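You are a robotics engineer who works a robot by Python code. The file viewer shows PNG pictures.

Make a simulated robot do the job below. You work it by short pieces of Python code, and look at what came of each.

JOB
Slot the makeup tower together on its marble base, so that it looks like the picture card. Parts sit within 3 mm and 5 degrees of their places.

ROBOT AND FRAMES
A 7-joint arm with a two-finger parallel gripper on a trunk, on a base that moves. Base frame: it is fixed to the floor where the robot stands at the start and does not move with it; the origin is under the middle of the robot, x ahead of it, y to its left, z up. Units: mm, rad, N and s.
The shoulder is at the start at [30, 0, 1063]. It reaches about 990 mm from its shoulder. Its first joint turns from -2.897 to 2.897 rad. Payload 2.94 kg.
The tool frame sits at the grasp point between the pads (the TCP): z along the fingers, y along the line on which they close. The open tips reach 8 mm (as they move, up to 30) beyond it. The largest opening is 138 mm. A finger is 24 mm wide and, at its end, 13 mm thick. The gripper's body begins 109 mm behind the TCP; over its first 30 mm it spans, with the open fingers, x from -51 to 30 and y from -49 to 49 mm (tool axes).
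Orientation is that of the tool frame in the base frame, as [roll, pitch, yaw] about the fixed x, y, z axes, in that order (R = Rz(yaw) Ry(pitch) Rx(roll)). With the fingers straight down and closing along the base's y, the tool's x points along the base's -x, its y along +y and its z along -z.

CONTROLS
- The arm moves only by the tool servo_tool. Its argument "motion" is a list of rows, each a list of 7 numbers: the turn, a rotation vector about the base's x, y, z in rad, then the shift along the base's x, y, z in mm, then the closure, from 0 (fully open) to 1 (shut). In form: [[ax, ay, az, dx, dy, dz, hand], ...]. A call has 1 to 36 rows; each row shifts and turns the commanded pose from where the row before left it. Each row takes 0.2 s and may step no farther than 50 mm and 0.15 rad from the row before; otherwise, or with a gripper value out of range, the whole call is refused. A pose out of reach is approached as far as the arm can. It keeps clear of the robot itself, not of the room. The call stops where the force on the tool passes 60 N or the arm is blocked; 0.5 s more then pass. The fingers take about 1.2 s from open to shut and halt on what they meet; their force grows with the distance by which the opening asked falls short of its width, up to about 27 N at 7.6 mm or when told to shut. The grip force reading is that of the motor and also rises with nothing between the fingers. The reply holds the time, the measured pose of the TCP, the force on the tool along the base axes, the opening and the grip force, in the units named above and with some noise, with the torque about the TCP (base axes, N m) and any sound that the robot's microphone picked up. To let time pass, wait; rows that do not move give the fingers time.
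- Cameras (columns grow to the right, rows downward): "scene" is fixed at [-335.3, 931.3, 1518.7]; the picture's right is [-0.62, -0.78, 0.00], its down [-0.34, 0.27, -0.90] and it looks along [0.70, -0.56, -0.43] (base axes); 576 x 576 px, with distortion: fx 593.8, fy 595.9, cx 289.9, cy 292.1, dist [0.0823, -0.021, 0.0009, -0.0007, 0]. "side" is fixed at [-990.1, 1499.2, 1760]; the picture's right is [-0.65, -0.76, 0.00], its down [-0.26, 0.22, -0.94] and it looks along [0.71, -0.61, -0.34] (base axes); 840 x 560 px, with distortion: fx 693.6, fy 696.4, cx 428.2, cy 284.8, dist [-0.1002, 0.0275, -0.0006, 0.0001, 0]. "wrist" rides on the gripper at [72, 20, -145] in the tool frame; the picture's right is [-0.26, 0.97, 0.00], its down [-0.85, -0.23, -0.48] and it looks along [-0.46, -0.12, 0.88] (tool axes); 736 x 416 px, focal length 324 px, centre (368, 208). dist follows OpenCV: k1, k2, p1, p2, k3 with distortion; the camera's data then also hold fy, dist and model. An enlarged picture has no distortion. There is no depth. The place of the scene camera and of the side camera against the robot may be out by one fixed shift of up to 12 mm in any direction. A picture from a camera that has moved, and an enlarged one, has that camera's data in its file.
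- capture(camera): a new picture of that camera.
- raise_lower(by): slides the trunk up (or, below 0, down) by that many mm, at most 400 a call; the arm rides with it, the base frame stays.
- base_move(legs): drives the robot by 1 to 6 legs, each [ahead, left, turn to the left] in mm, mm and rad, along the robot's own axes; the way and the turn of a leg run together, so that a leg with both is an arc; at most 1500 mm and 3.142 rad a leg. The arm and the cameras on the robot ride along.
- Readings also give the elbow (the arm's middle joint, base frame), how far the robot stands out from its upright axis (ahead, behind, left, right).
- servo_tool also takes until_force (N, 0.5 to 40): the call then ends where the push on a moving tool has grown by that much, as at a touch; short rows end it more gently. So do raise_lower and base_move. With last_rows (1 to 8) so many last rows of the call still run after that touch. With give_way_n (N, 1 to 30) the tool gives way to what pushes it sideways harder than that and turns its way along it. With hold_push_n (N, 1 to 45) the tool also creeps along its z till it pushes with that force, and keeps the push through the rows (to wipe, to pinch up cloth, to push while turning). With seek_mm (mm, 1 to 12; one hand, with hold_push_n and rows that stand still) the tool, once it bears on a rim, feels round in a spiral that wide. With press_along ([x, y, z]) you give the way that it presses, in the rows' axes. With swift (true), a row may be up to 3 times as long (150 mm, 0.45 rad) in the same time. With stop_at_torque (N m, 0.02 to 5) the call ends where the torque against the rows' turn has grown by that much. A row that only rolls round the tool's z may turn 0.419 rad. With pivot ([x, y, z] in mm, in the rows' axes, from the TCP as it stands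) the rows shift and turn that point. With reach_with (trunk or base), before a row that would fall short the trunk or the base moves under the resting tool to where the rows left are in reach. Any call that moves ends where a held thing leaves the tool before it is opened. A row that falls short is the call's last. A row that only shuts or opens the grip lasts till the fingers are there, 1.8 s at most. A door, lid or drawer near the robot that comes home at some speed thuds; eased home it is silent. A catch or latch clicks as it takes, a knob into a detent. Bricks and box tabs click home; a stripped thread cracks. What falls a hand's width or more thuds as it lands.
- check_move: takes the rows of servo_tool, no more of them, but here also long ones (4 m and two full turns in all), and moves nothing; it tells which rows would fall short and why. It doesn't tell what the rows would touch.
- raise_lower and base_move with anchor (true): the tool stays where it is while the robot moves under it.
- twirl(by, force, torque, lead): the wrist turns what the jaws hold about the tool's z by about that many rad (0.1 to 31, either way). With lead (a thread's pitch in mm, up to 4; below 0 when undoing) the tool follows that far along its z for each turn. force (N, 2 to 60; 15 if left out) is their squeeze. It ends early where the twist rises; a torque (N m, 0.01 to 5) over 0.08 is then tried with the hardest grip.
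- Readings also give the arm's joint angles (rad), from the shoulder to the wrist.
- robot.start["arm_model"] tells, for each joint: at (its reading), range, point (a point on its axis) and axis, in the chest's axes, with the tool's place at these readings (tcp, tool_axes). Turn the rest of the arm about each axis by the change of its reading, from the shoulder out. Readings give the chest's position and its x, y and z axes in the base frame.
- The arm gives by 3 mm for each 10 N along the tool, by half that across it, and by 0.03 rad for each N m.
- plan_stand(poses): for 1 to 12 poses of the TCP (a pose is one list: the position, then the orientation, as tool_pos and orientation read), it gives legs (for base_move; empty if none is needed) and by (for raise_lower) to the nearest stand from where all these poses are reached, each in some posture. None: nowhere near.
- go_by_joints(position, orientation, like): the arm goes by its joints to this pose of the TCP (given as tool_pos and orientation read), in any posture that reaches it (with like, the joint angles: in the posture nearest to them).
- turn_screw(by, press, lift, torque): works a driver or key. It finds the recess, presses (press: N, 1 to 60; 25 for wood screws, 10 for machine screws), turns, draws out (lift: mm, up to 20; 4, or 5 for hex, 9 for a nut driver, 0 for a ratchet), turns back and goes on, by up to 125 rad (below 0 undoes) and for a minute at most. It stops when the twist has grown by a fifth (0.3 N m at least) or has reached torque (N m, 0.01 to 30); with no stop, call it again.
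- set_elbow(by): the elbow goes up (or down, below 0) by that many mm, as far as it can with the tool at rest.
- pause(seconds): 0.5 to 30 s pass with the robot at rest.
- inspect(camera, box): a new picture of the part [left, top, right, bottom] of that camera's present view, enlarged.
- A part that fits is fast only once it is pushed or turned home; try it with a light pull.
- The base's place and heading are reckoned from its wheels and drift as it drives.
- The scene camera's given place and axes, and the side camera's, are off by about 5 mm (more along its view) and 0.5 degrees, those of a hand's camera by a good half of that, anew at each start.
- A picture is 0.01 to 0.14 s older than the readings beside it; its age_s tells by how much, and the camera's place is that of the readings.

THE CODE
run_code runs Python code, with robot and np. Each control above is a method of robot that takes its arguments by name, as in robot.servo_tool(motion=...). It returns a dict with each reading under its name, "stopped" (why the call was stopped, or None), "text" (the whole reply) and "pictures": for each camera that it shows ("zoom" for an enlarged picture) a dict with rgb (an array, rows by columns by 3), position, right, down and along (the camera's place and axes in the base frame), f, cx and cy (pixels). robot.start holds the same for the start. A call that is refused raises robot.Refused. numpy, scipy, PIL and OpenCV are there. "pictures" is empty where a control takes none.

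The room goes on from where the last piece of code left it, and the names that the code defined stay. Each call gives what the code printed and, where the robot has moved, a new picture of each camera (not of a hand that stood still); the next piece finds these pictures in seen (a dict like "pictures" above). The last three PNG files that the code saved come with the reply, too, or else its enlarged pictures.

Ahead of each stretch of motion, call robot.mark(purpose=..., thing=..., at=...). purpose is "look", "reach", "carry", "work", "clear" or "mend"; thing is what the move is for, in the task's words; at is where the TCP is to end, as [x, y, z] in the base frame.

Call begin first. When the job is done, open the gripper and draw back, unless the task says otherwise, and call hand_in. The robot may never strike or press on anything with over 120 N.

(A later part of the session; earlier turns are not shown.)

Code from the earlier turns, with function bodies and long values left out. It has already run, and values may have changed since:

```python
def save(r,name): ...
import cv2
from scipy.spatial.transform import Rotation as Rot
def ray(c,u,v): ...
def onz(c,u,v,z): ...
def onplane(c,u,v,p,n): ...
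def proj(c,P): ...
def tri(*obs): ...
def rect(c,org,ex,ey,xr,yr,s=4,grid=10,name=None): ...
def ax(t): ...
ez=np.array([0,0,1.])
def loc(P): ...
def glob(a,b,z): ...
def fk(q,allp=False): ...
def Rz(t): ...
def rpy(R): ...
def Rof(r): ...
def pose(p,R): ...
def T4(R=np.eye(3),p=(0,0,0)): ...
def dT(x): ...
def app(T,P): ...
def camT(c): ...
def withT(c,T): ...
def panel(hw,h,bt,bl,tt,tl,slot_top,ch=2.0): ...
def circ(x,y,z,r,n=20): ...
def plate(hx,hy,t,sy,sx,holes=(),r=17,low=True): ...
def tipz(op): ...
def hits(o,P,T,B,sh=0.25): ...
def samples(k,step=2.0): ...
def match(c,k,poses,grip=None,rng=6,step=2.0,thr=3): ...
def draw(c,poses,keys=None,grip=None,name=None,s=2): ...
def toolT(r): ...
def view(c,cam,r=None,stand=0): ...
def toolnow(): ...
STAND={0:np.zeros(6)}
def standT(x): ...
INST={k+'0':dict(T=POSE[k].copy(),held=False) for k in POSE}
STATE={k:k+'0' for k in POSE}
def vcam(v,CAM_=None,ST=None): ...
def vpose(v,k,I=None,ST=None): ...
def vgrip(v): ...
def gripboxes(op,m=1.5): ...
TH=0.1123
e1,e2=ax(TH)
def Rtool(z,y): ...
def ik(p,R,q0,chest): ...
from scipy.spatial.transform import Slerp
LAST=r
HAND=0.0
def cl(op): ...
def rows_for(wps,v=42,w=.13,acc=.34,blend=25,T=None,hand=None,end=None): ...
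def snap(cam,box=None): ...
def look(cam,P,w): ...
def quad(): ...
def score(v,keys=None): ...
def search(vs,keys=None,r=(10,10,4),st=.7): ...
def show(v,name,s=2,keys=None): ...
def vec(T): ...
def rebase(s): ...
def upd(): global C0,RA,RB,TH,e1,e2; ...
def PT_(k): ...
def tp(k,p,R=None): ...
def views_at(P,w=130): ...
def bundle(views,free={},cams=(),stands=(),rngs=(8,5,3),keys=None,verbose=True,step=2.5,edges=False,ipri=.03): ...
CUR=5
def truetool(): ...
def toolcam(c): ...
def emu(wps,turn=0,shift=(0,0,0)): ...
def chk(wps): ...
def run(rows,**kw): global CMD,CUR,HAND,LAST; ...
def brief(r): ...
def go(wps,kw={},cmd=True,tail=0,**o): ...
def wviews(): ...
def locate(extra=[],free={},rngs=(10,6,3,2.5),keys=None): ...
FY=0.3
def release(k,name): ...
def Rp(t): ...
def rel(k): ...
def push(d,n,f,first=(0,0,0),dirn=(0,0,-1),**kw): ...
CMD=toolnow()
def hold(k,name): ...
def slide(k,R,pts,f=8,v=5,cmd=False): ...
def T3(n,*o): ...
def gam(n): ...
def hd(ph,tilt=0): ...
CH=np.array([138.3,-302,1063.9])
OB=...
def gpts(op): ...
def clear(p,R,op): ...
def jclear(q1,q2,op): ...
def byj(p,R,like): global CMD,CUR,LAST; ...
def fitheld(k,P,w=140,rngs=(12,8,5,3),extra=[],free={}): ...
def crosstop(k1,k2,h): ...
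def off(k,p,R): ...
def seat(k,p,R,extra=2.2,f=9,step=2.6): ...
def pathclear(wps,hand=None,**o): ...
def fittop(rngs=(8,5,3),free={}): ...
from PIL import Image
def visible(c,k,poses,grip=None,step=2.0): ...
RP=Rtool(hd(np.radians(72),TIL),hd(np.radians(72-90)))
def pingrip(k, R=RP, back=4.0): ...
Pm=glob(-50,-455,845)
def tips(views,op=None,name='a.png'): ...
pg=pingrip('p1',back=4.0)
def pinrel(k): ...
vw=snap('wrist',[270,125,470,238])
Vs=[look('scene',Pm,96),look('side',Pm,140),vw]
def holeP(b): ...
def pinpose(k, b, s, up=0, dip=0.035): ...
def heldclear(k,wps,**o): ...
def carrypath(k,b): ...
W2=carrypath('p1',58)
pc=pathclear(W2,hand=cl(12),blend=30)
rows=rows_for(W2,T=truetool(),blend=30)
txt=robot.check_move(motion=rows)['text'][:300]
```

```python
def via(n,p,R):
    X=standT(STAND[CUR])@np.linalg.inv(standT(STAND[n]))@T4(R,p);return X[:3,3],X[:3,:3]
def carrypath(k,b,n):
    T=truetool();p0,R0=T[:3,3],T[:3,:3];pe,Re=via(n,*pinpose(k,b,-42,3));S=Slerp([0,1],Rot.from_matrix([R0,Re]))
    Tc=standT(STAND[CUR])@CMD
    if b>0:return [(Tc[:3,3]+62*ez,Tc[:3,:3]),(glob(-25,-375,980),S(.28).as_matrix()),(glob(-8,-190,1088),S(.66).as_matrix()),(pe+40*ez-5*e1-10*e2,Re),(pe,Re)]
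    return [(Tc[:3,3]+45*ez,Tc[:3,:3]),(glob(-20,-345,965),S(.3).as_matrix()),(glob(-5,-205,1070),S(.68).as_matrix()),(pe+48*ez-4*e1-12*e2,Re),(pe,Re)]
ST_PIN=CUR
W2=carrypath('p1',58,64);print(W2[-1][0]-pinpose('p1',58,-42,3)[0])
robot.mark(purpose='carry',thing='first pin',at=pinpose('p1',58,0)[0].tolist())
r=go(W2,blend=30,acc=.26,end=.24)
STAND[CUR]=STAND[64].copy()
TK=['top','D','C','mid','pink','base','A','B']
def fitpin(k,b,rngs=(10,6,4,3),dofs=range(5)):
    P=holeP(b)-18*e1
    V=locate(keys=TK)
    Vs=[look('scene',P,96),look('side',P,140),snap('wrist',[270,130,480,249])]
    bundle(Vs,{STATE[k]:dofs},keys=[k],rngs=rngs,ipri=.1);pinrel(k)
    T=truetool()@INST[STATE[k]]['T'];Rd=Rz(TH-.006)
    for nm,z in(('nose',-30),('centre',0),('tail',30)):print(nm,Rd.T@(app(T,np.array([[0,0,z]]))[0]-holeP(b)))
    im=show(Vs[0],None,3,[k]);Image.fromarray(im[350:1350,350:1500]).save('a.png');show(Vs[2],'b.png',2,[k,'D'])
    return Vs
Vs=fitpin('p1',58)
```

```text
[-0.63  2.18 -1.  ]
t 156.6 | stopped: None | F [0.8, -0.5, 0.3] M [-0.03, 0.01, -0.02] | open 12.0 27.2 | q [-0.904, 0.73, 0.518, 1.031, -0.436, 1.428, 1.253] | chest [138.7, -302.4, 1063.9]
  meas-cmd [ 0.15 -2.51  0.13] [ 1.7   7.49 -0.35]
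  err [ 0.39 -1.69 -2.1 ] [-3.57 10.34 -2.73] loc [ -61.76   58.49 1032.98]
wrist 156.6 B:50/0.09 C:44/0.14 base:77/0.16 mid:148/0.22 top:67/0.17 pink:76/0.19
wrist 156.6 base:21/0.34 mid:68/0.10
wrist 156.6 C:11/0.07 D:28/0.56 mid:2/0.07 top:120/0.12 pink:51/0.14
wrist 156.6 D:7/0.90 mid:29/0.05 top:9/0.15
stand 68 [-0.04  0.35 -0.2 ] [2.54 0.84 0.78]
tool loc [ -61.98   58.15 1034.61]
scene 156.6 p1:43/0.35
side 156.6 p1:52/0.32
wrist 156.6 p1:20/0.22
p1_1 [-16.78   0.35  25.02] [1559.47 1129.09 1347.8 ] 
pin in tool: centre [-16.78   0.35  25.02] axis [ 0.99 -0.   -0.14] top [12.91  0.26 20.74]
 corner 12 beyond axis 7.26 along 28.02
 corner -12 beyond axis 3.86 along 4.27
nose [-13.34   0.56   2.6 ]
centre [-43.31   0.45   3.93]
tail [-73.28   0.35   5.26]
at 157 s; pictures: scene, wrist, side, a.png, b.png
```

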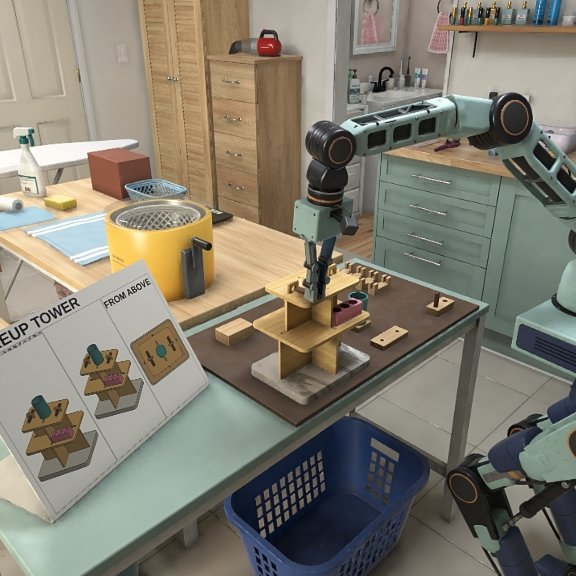

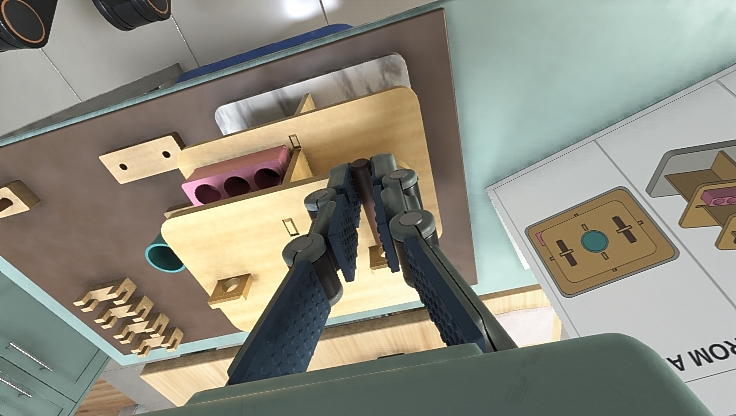

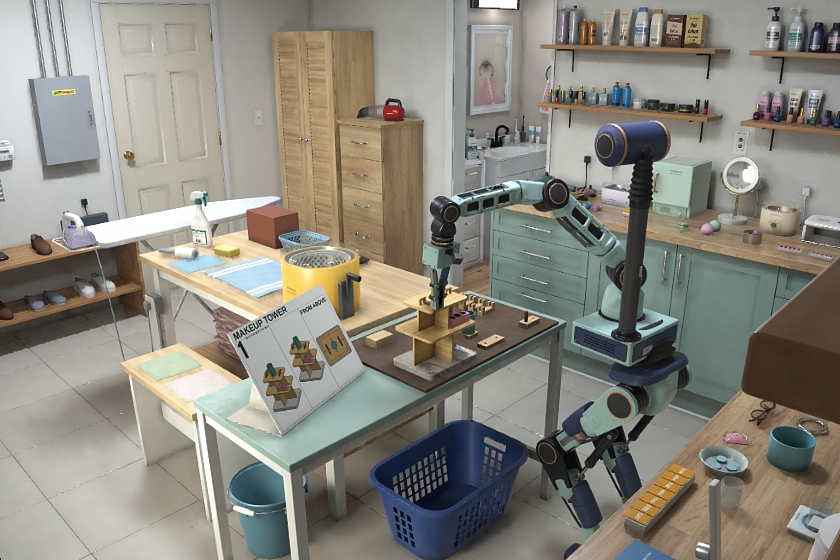

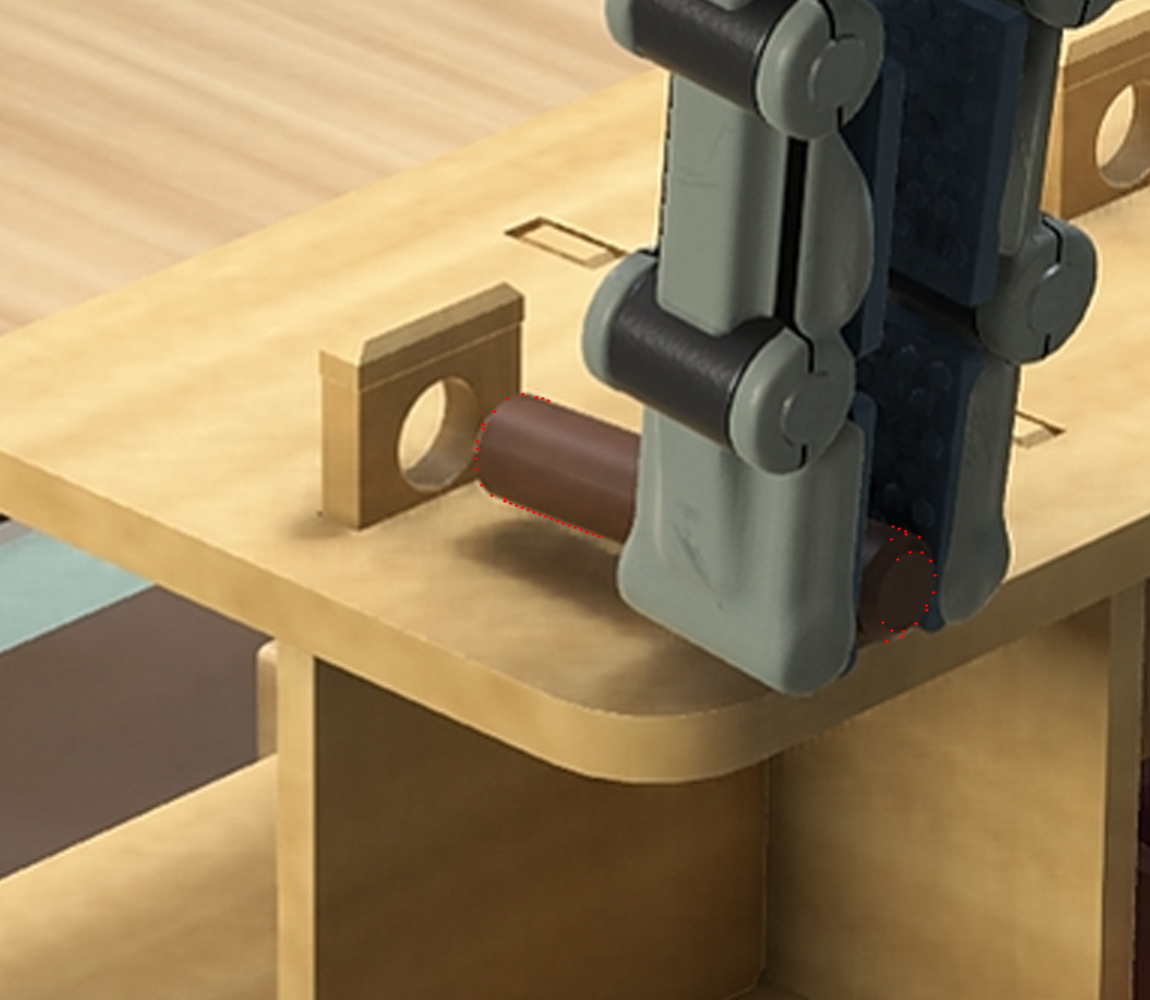

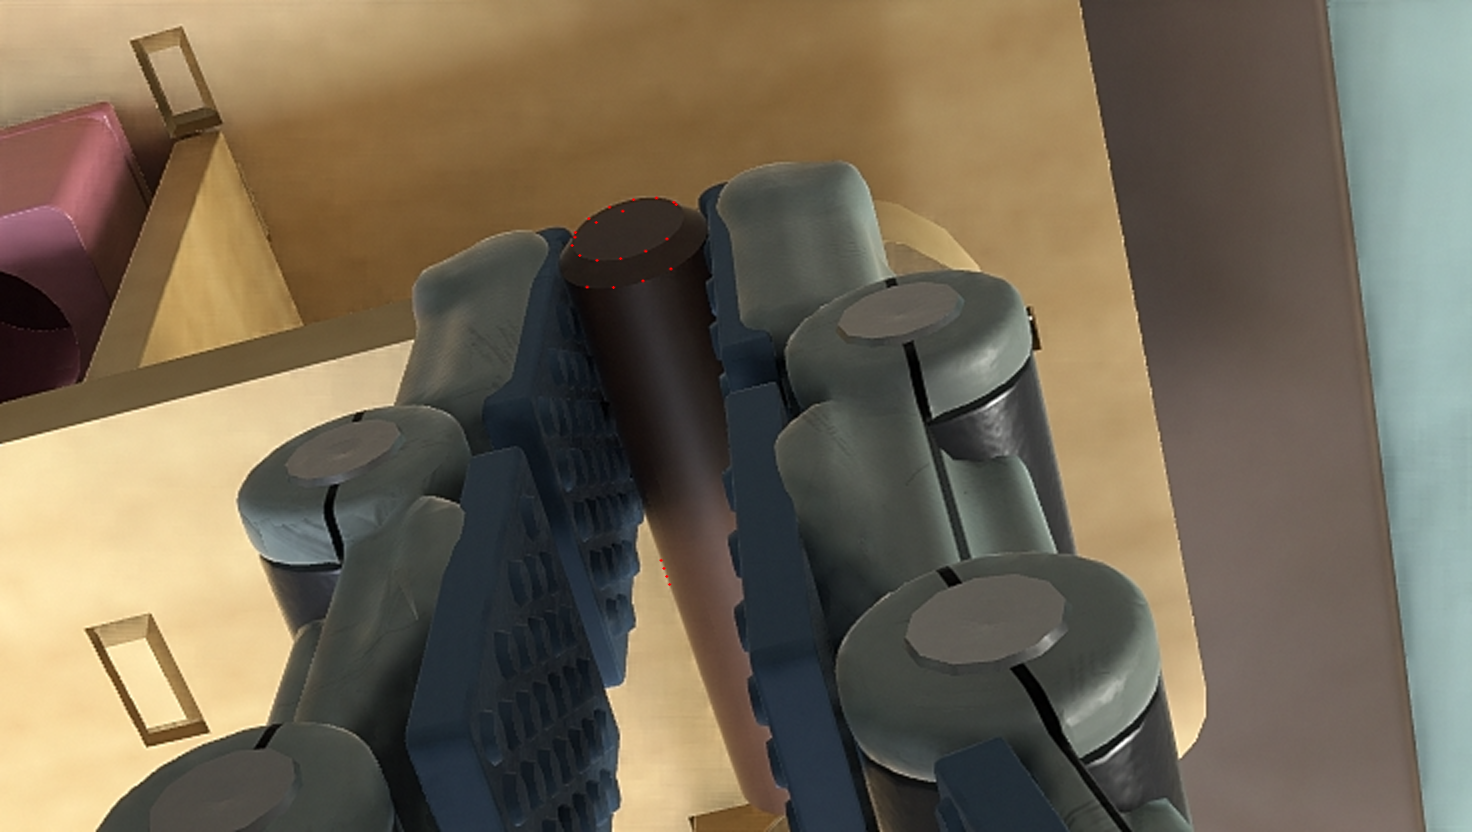

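```python
_gb=gripboxes
def fine(k,b,Vs):
    global gripboxes
    vz=snap('wrist',[315,205,438,275])
    gripboxes=lambda op,m=1.5:_gb(op+1.6,0)
    try:
        bundle(Vs+[vz],{STATE[k]:range(5)},keys=[k],rngs=(8,5,3),ipri=.1);pinrel(k)
        T=truetool()@INST[STATE[k]]['T'];Rd=Rz(TH-.006)
        for nm,z in(('nose',-30),('centre',0),('tail',30)):print(nm,Rd.T@(app(T,np.array([[0,0,z]]))[0]-holeP(b)))
        im=show(vz,None,2,[k,'D'])
        a=np.linspace(0,2*np.pi,40);H=app(PT_('D'),np.c_[np.full(40,-3),b+6.6*np.cos(a),90.15+6.6*np.sin(a)])
        for u,v in proj(vcam(vz),H):cv2.circle(im,(int(u*2),int(v*2)),1,(0,255,0),-1)
        Image.fromarray(im).save('b.png')
        im=show(Vs[0],None,3,[k,'D'])
        for u,v in proj(vcam(Vs[0]),H):cv2.circle(im,(int(u*3),int(v*3)),1,(0,255,0),-1)
        Image.fromarray(im[500:1200,550:1400]).save('c.png')
    finally:gripboxes=_gb
fine('p1',58,Vs)
tips([(Vs[0],1),(Vs[0],-1)],name='a.png')
import os;os.remove('/tmp/t.png')
```

```text
scene 156.6 p1:66/0.29
side 156.6 p1:68/0.24
wrist 156.6 p1:67/0.27
wrist 156.6 p1:21/0.10
p1_1 [-16.82   0.36  25.06] [1558.64 1131.37 1349.99] 
pin in tool: centre [-16.82   0.36  25.06] axis [ 0.99 -0.   -0.14] top [12.87  0.35 20.78]
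 corner 12 beyond axis 7.22 along 28.07
 corner -12 beyond axis 3.83 along 4.31
nose [-13.3    0.48   2.57]
centre [-43.28   0.46   3.9 ]
tail [-73.25   0.44   5.23]
at 157 s; pictures: b.png, c.png, a.png
```

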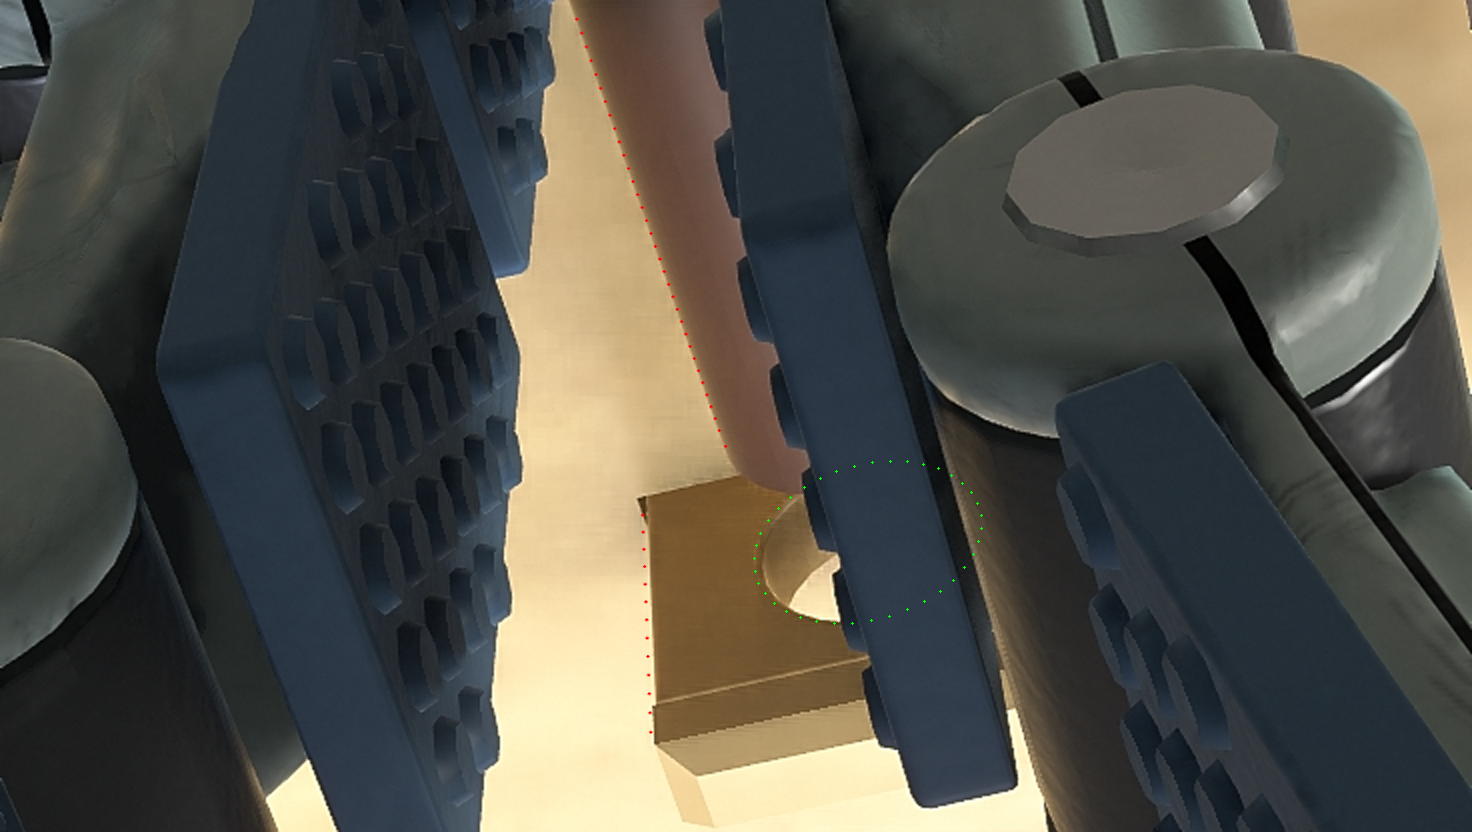

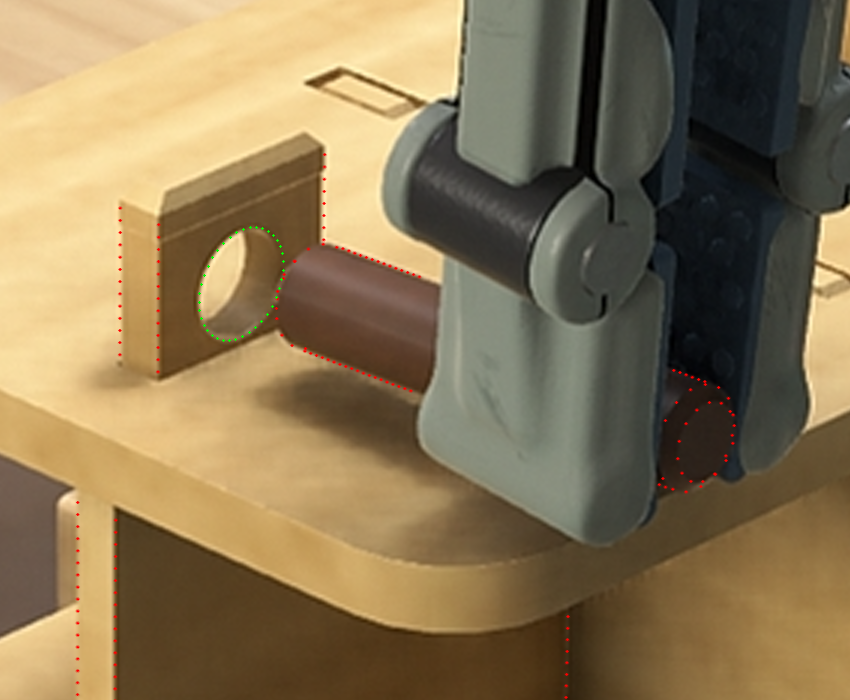

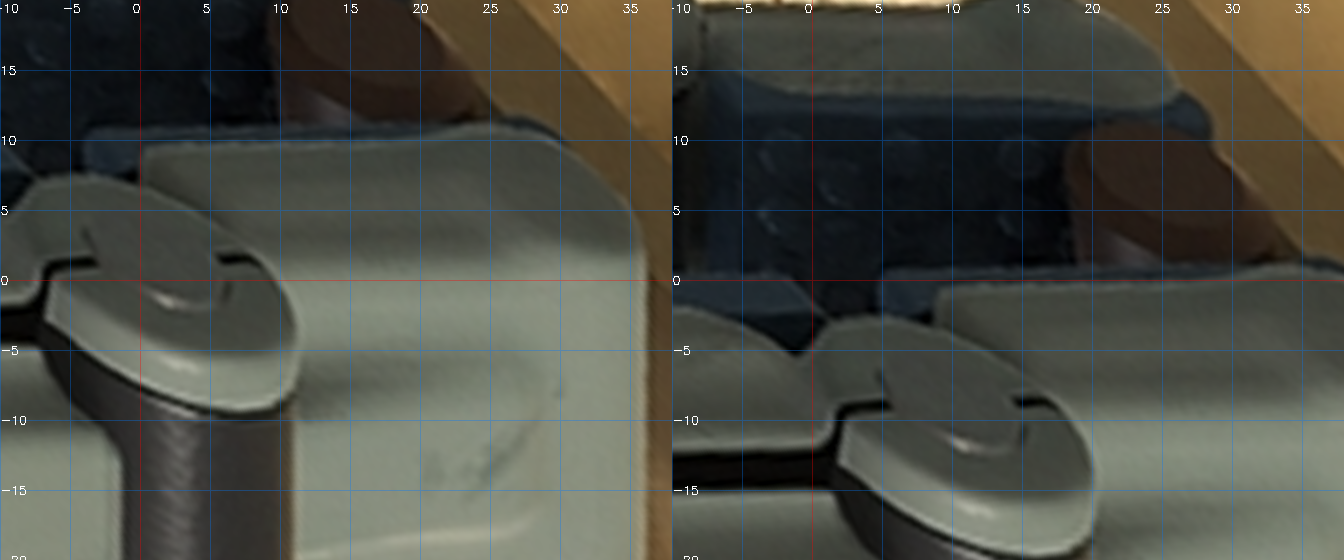

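```python
RD=Rz(TH-.006)
def step(d,n,**kw): return run([[0,0,0,*map(float,RD@np.array(d,float)/n),HAND]]*n,**kw)
def pinat(k,b):
    T=truetool()@INST[STATE[k]]['T'] if INST[STATE[k]]['held'] else PT_(k)
    o=[RD.T@(app(T,np.array([[0,0,z]]))[0]-holeP(b)) for z in(-30,0,30)];print('nose/centre/tail',*o);return o
robot.mark(purpose='carry',thing='first pin',at=pinpose('p1',58,0)[0].tolist())
r=step([9.3,-.4,-2.1],2,until_force=4)
pinat('p1',58)
Vs=fitpin('p1',58,rngs=(6,4,3));fine('p1',58,Vs)
```

```text
t 157.4 | stopped: None | F [0.1, 0.4, -0.5] M [-0.04, 0.01, -0.02] | open 12.0 27.0 | q [-0.908, 0.75, 0.511, 0.998, -0.445, 1.44, 1.239] | chest [138.8, -302.4, 1063.9]
  meas-cmd [ 0.41  0.05 -0.3 ] [-2.74  2.75 -0.68]
nose/centre/tail [-3.37  2.48  0.24] [-33.35   2.47   1.45] [-63.33   2.46   2.65]
wrist 157.4 B:46/0.12 C:42/0.13 base:76/0.16 mid:148/0.26 top:99/0.16 pink:68/0.15
wrist 157.4 base:19/0.35 mid:70/0.10 top:6/0.06
wrist 157.4 D:28/0.54 top:116/0.13 pink:23/0.15
wrist 157.4 D:7/0.84 mid:22/0.05 top:9/0.12
stand 69 [-0.06 -1.1  -0.25] [1.9  0.81 0.67]
tool loc [ -52.28   58.92 1031.85]
scene 157.4 p1:43/0.27
side 157.4 p1:51/0.39
wrist 157.4 p1:19/0.46
p1_1 [-16.82   0.33  25.18] [1559.52 1128.82 1347.6 ] 
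pin in tool: centre [-16.82   0.33  25.18] axis [ 0.99 -0.   -0.14] top [12.88  0.24 20.9 ]
 corner 12 beyond axis 7.1 along 28.08
 corner -12 beyond axis 3.71 along 4.32
nose [-3.5   1.22 -0.1 ]
centre [-33.48   1.12   1.1 ]
tail [-63.46   1.03   2.31]
scene 157.4 p1:63/0.33
side 157.4 p1:68/0.41
wrist 157.4 p1:65/0.41
wrist 157.4 p1:21/0.16
p1_1 [-16.81   0.39  25.12] [1558.7  1130.27 1349.33] 
pin in tool: centre [-16.81   0.39  25.12] axis [ 0.99 -0.   -0.14] top [12.89  0.35 20.84]
 corner 12 beyond axis 7.15 along 28.06
 corner -12 beyond axis 3.77 along 4.31
nose [-3.52  1.22 -0.03]
centre [-33.5    1.18   1.16]
tail [-63.47   1.14   2.36]
at 157 s; pictures: scene, wrist, side, a.png, b.png, c.png
```

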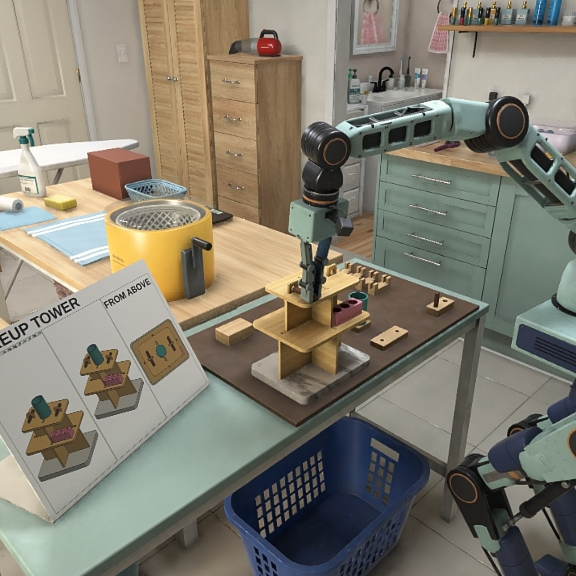

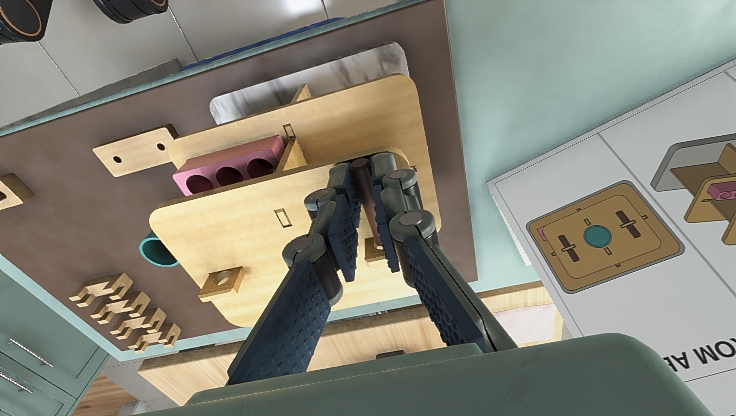

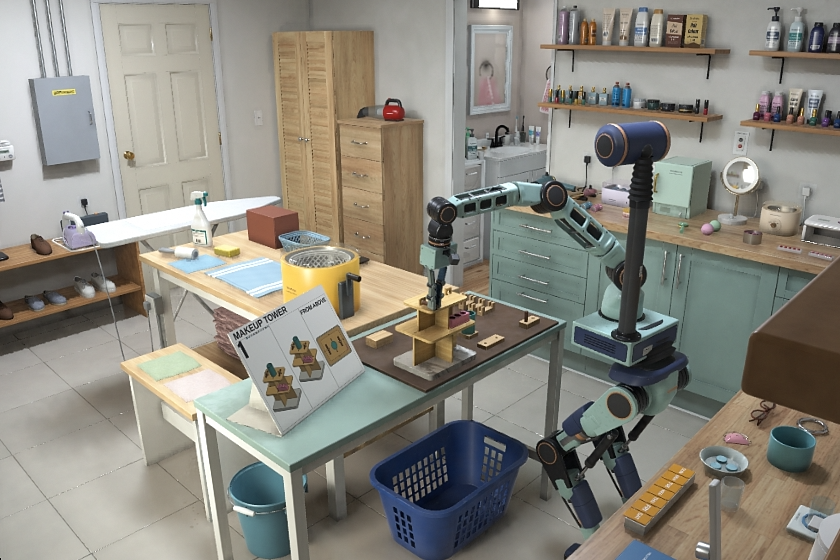

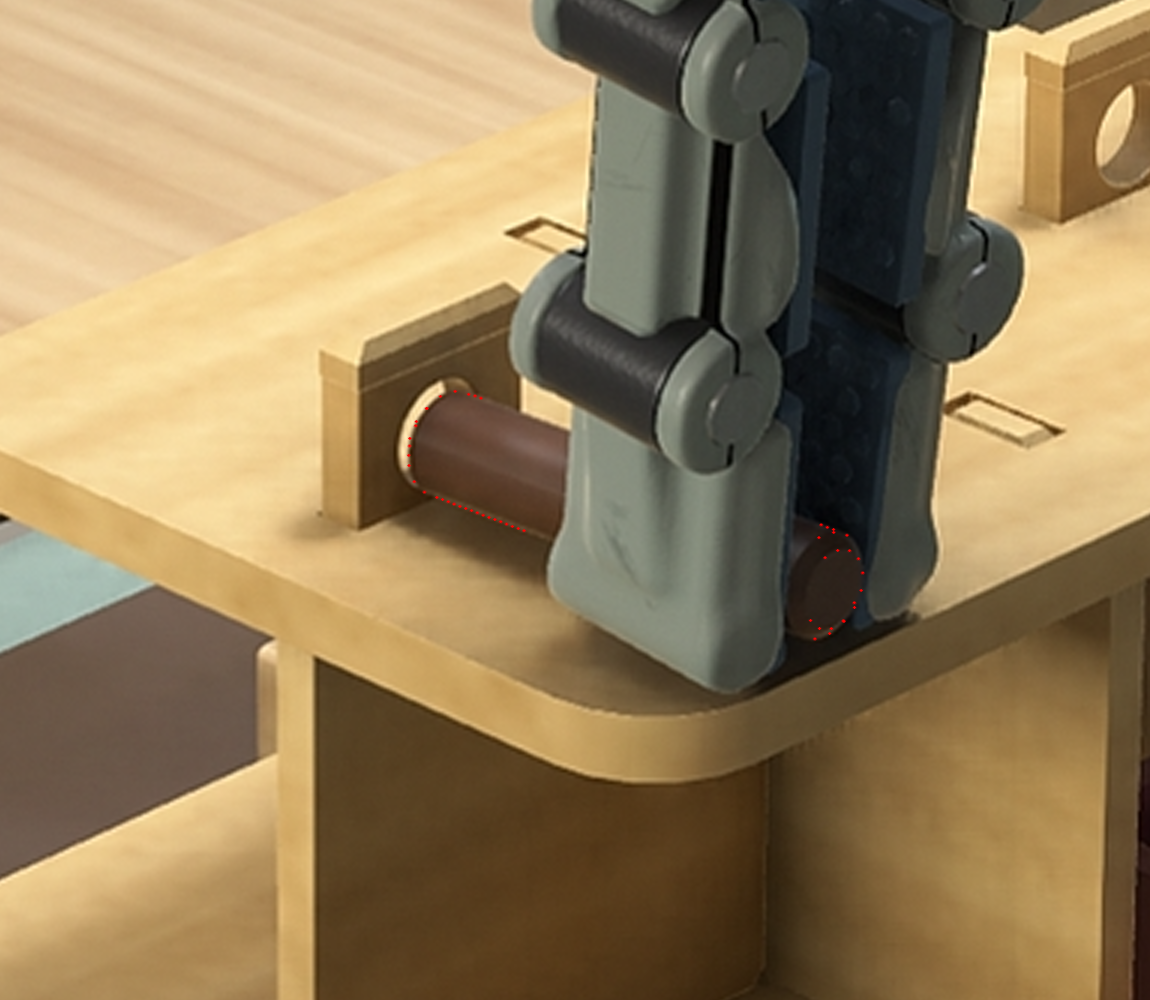

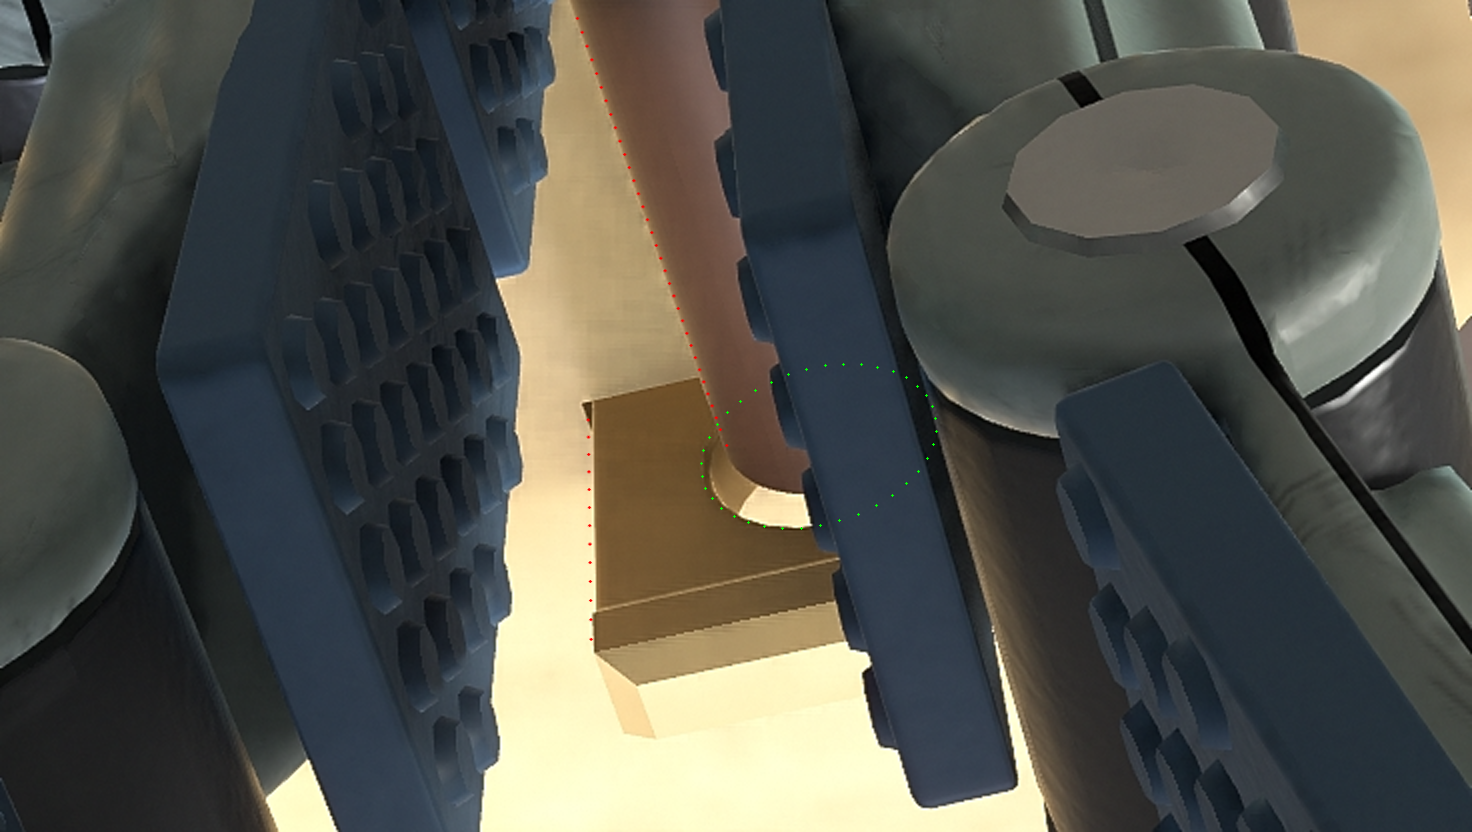

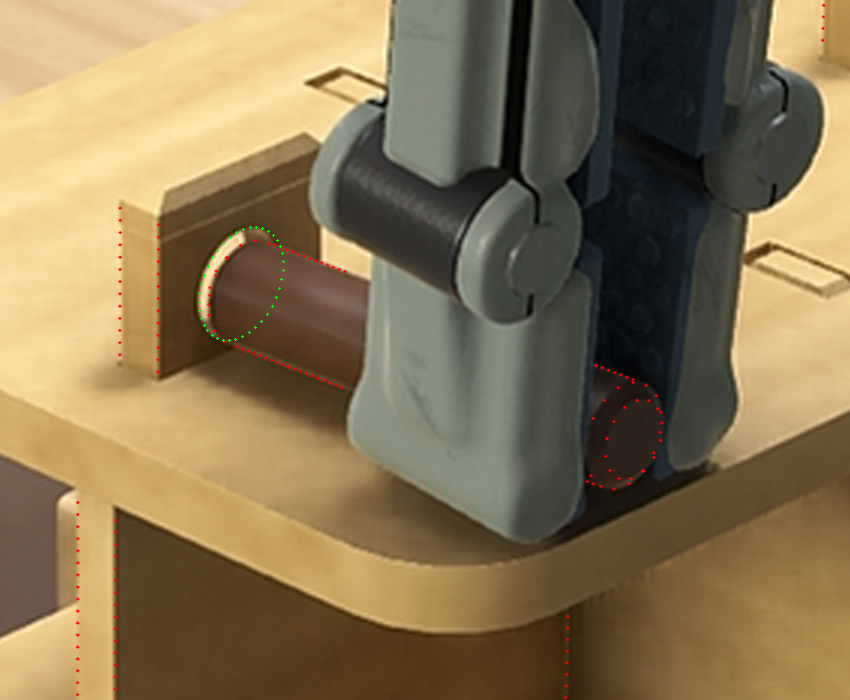

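```python
def pushin(first,rest,n=7,f=5):
    return run([[0,0,0,*map(float,RD@np.array(first,float)),HAND]]+[[0,0,0,*map(float,RD@np.array(rest,float)/n),HAND]]*n,until_force=f)
robot.mark(purpose='work',thing='first pin',at=pinpose('p1',58,0)[0].tolist())
r=pushin([1.2,-1.1,.3],[31.9,0,-1.2])
Vs=fitpin('p1',58,rngs=(6,4,3));fine('p1',58,Vs)
```

```text
t 159.4 | stopped: None | F [-0.4, -0.1, -0.2] M [0.0, 0.03, 0.0] | open 12.0 27.1 | q [-0.895, 0.813, 0.494, 0.883, -0.452, 1.478, 1.173] | chest [138.8, -302.4, 1063.9]
  meas-cmd [ 1.93 -0.17 -1.74] [-3.94  2.21 -2.66]
wrist 159.4 B:6/1.06 C:32/1.16 base:73/0.24 mid:152/0.17 top:126/0.08 pink:54/0.86
wrist 159.4 base:11/0.80 mid:66/0.08 top:18/1.03
wrist 159.4 C:1/1.77 D:26/1.00 top:71/0.23
wrist 159.4 mid:8/0.13 top:9/1.45
stand 70 [-0.37 -0.35  0.88] [ 1.44 -0.13  4.35]
tool loc [ -19.09   57.79 1030.38]
scene 159.4 p1:43/0.40
side 159.4 p1:50/0.40
wrist 159.4 p1:17/0.32
p1_1 [-16.55   0.66  24.2 ] [1558.73 1125.11 1346.49] 
pin in tool: centre [-16.55   0.66  24.2 ] axis [ 0.99 -0.01 -0.14] top [13.15  0.48 19.98]
 corner 12 beyond axis 7.97 along 27.69
 corner -12 beyond axis 4.63 along 3.93
nose [29.37  0.76 -0.51]
centre [-0.61  0.52  0.6 ]
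tail [-30.59   0.28   1.71]
scene 159.4 p1:59/0.52
side 159.4 p1:64/0.37
wrist 159.4 p1:53/0.54
wrist 159.4 p1:10/0.18
p1_1 [-16.67   0.51  24.31] [1555.28 1130.38 1353.31] 
pin in tool: centre [-16.67   0.51  24.31] axis [ 0.99  0.   -0.14] top [13.03  0.55 20.13]
 corner 12 beyond axis 7.84 along 27.84
 corner -12 beyond axis 4.54 along 4.08
nose [29.5   0.38 -0.55]
centre [-0.48  0.36  0.51]
tail [-30.46   0.35   1.57]
at 159 s; pictures: scene, wrist, side, a.png, b.png, c.png
```

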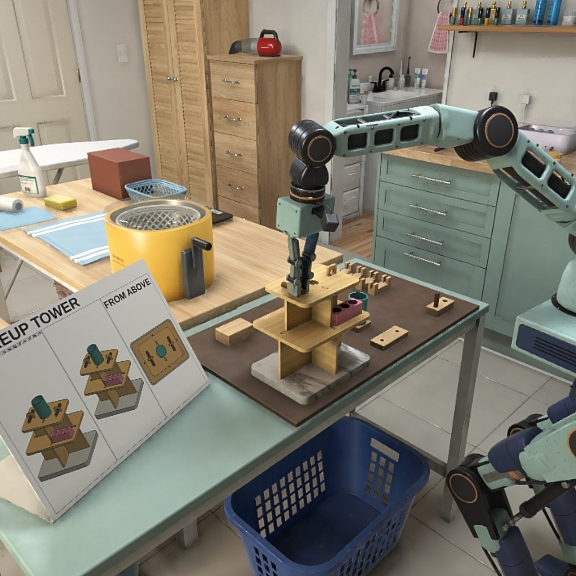

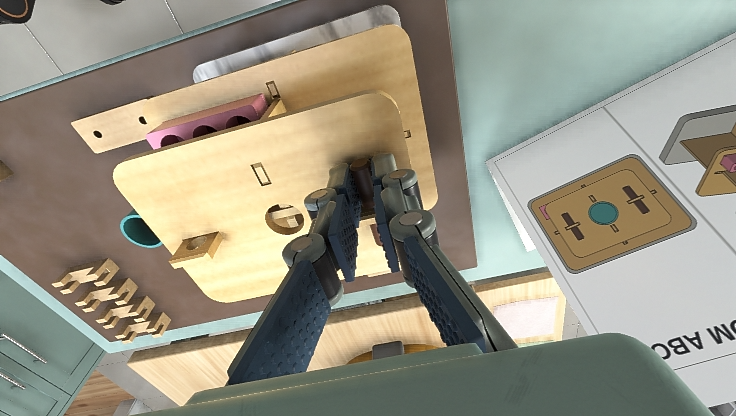

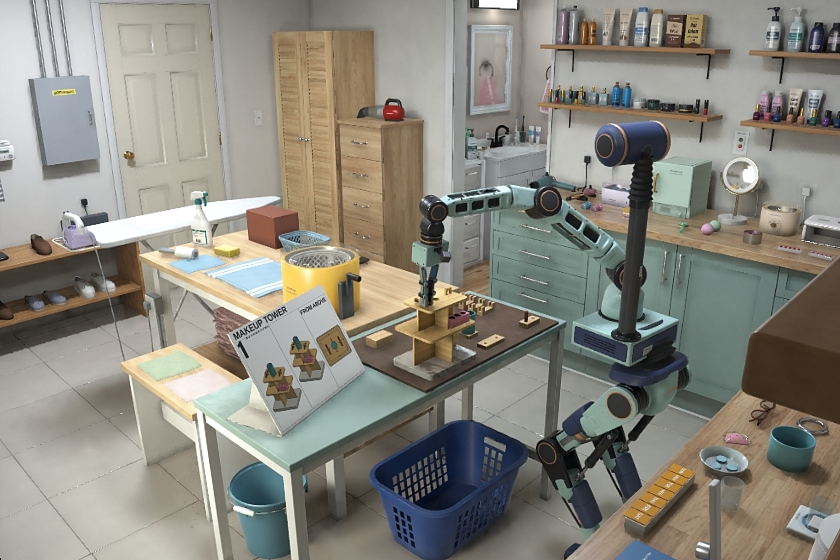

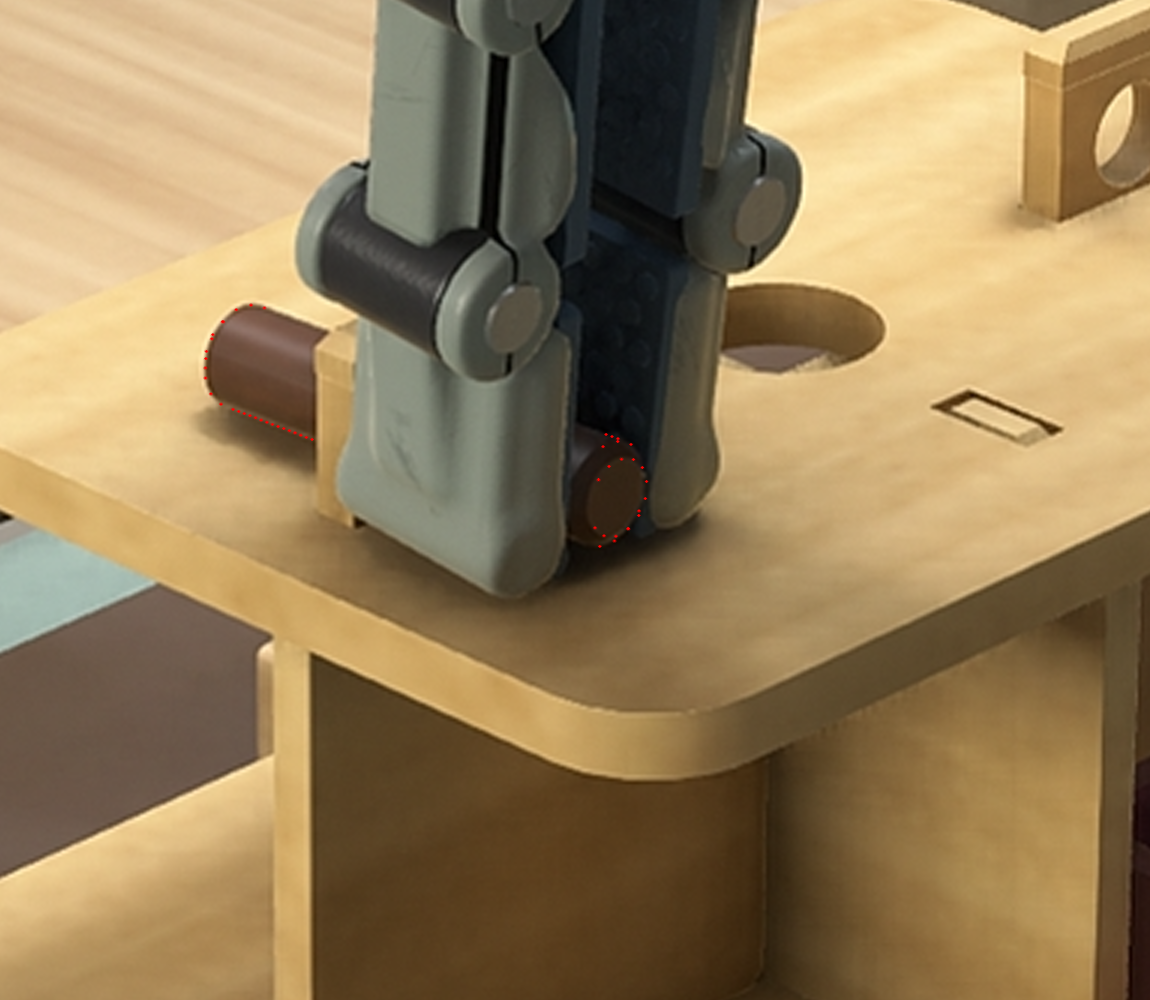

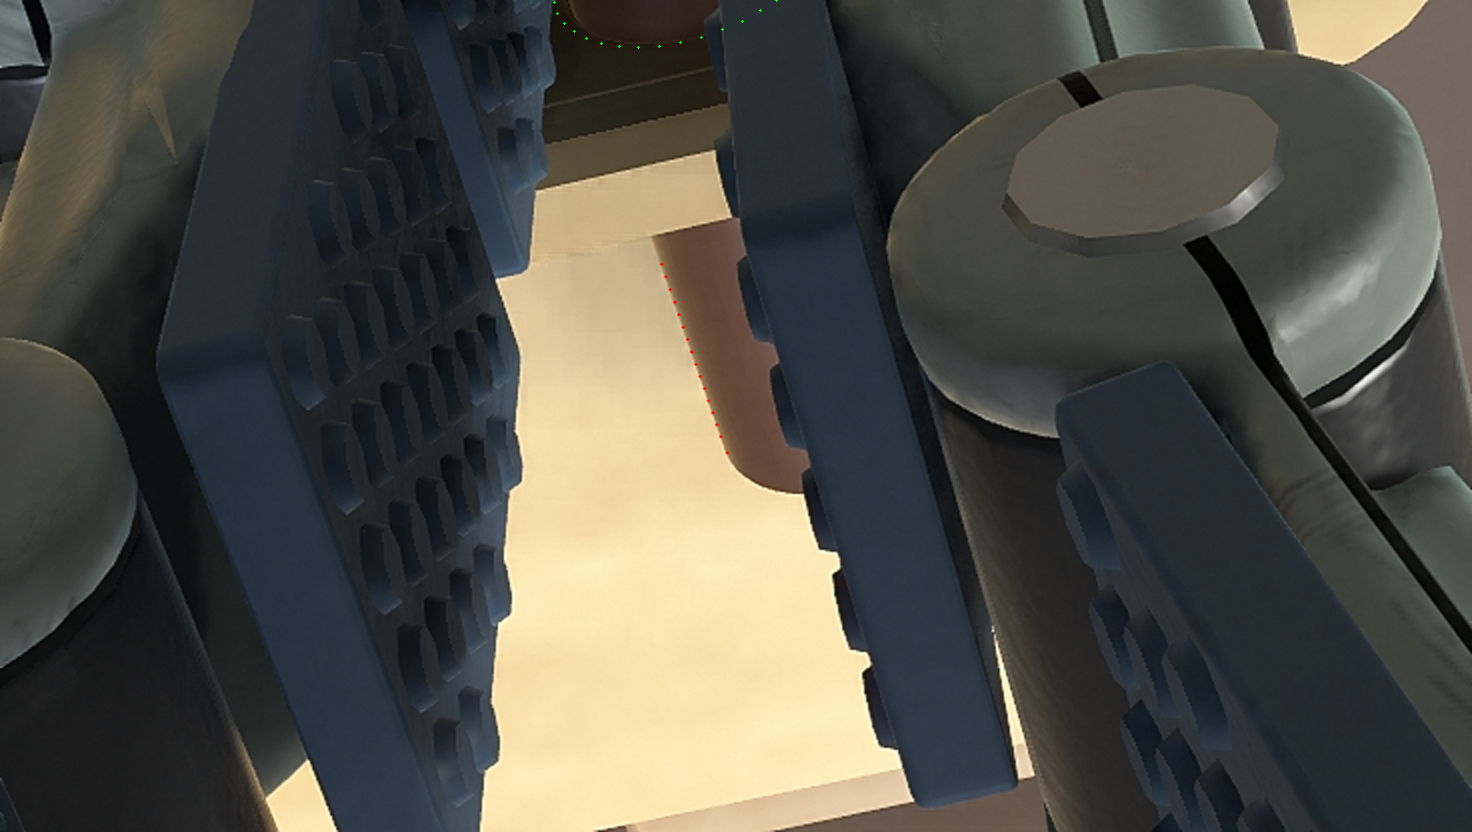

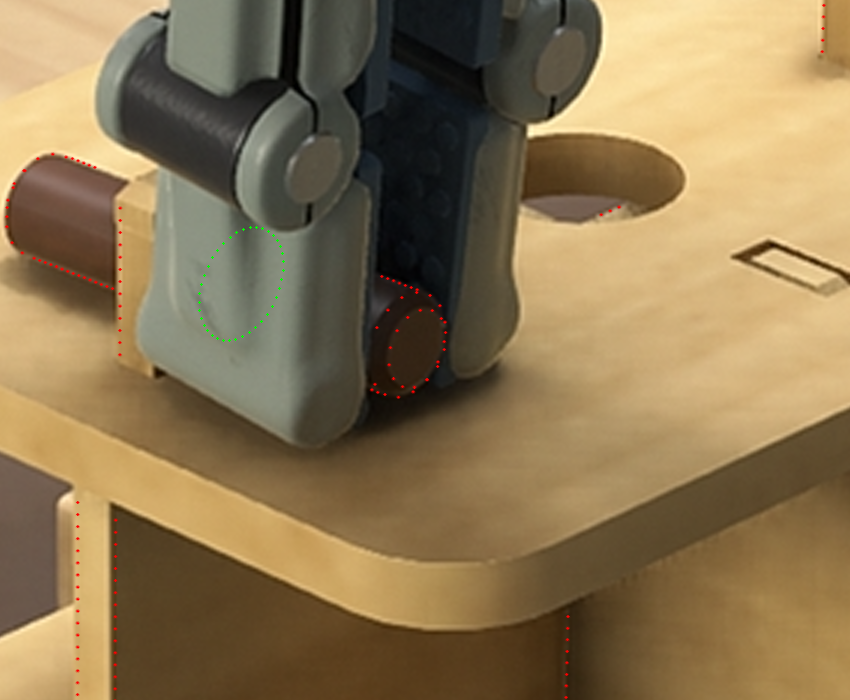

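```python
def pingrip(k,R=RP,back=3.2,below=10.5):
    P=app(PT_(k),np.array([[0,0,30-below]]))[0];return P-R@np.array([0,FY,tipz(11)-back])
pg=pingrip('p2');pre,Rp=via(66,pg+12*ez-5*RP[:,2],RP)
Tc=standT(STAND[CUR])@CMD;p0,R0=Tc[:3,3],Tc[:3,:3];S=Slerp([0,1],Rot.from_matrix([R0,Rp]))
W3=[(p0+58*ez-8*e1,R0,cl(36)),(glob(-8,-190,1075),S(.34).as_matrix()),(glob(-28,-365,975),S(.72).as_matrix()),(pre+38*ez+4*e2,Rp),(pre,Rp,cl(36))]
OB['pins']=[(-57,-423,793),(-43,-410,853)]
pc=pathclear(W3,hand=cl(34),blend=28);print(pc)
txt=robot.check_move(motion=rows_for(W3,T=truetool(),blend=28))['text'][:200];print(txt)
assert txt.startswith('every') and min(x[1] for x in pc[3:-3])>18
release('p1','p1_2');ST_TOW=69
robot.mark(purpose='clear',thing='first pin',at=(p0+2*ez).tolist())
run([[0,0,0,0,0,0,cl(20)],[0,0,0,-.4,0,2,cl(34)]])
robot.mark(purpose='reach',thing='second pin',at=pg.tolist())
r=go(W3,blend=28,end=.3)
STAND[CUR]=STAND[66].copy()
V=locate(keys=['p2','blk','cup','base','pink','mid','A','B'])
print(np.linalg.inv(truetool())@PT_('p2'))
Pm=glob(-50,-420,845);vs=look('scene',Pm,96);show(vs,'a.png',1,['p2','blk'])
vt=look('scene',glob(0,0,1005),96);show(vt,'b.png',2,['p1']);tips([(vs,1),(vs,-1)],name='c.png');os.remove('/tmp/t.png')
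```

```text
[('tabs', 1), ('tabs', 12), ('tabs', 35), ('tabs', 33), ('tabs', 29), ('tabs', 29), ('tabs', 35), ('tabs', 56), ('tabs', 84), ('top', 101), ('top', 120), ('cup', 129), ('cup', 123), ('cup', 119), ('pins', 118), ('pins', 98), ('pins', 81), ('pins', 66), ('pins', 52), ('pins', 39), ('pins', 20), ('pins', 9), ('pins', 9)]
every row is in reach
t 160.7 | stopped: None | F [0.4, 0.5, 0.3] M [0.0, -0.03, -0.01] | open 34.4 0.1 | q [-0.895, 0.81, 0.494, 0.885, -0.452, 1.478, 1.173] | chest [138.7, -302.5, 1063.8]
  meas-cmd [-0.01 -1.08 -0.81] [-1.9   0.46 -1.38]
t 165.7 | stopped: None | F [-0.4, -0.4, -0.4] M [0.0, 0.01, 0.01] | open 34.4 0.0 | q [0.864, 0.984, 0.223, 2.208, 1.016, 1.26, 0.072] | chest [138.8, -302.4, 1063.8]
  meas-cmd [-2.24  1.17 -0.28] [2.82 0.82 0.41]
  err [-0.04  1.51 -1.  ] [5.4  4.94 6.07] loc [ -58.95 -440.98  856.04]
wrist 165.7 A:93/1.07 B:126/0.84 base:167/0.24 mid:221/0.17 pink:79/0.89 cup:21/0.43 p2:43/0.17
wrist 165.7 B:2/0.94 base:34/0.18 cup:60/0.61 p2:55/0.16 blk:1/0.23
wrist 165.7 p2:54/0.14 blk:24/0.12
wrist 165.7 p2:74/0.18 blk:29/0.10
stand 72 [ 1.05 -2.43 -1.25] [-2.08  1.85 -1.85]
tool loc [ -59.16 -442.35  854.97]
[[  0.05   0.13   0.99 -29.18]
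 [  0.95  -0.3   -0.01   0.89]
 [  0.3    0.94  -0.13  31.17]
 [  0.     0.     0.     1.  ]]
at 166 s; pictures: scene, wrist, side, a.png, b.png, c.png
```

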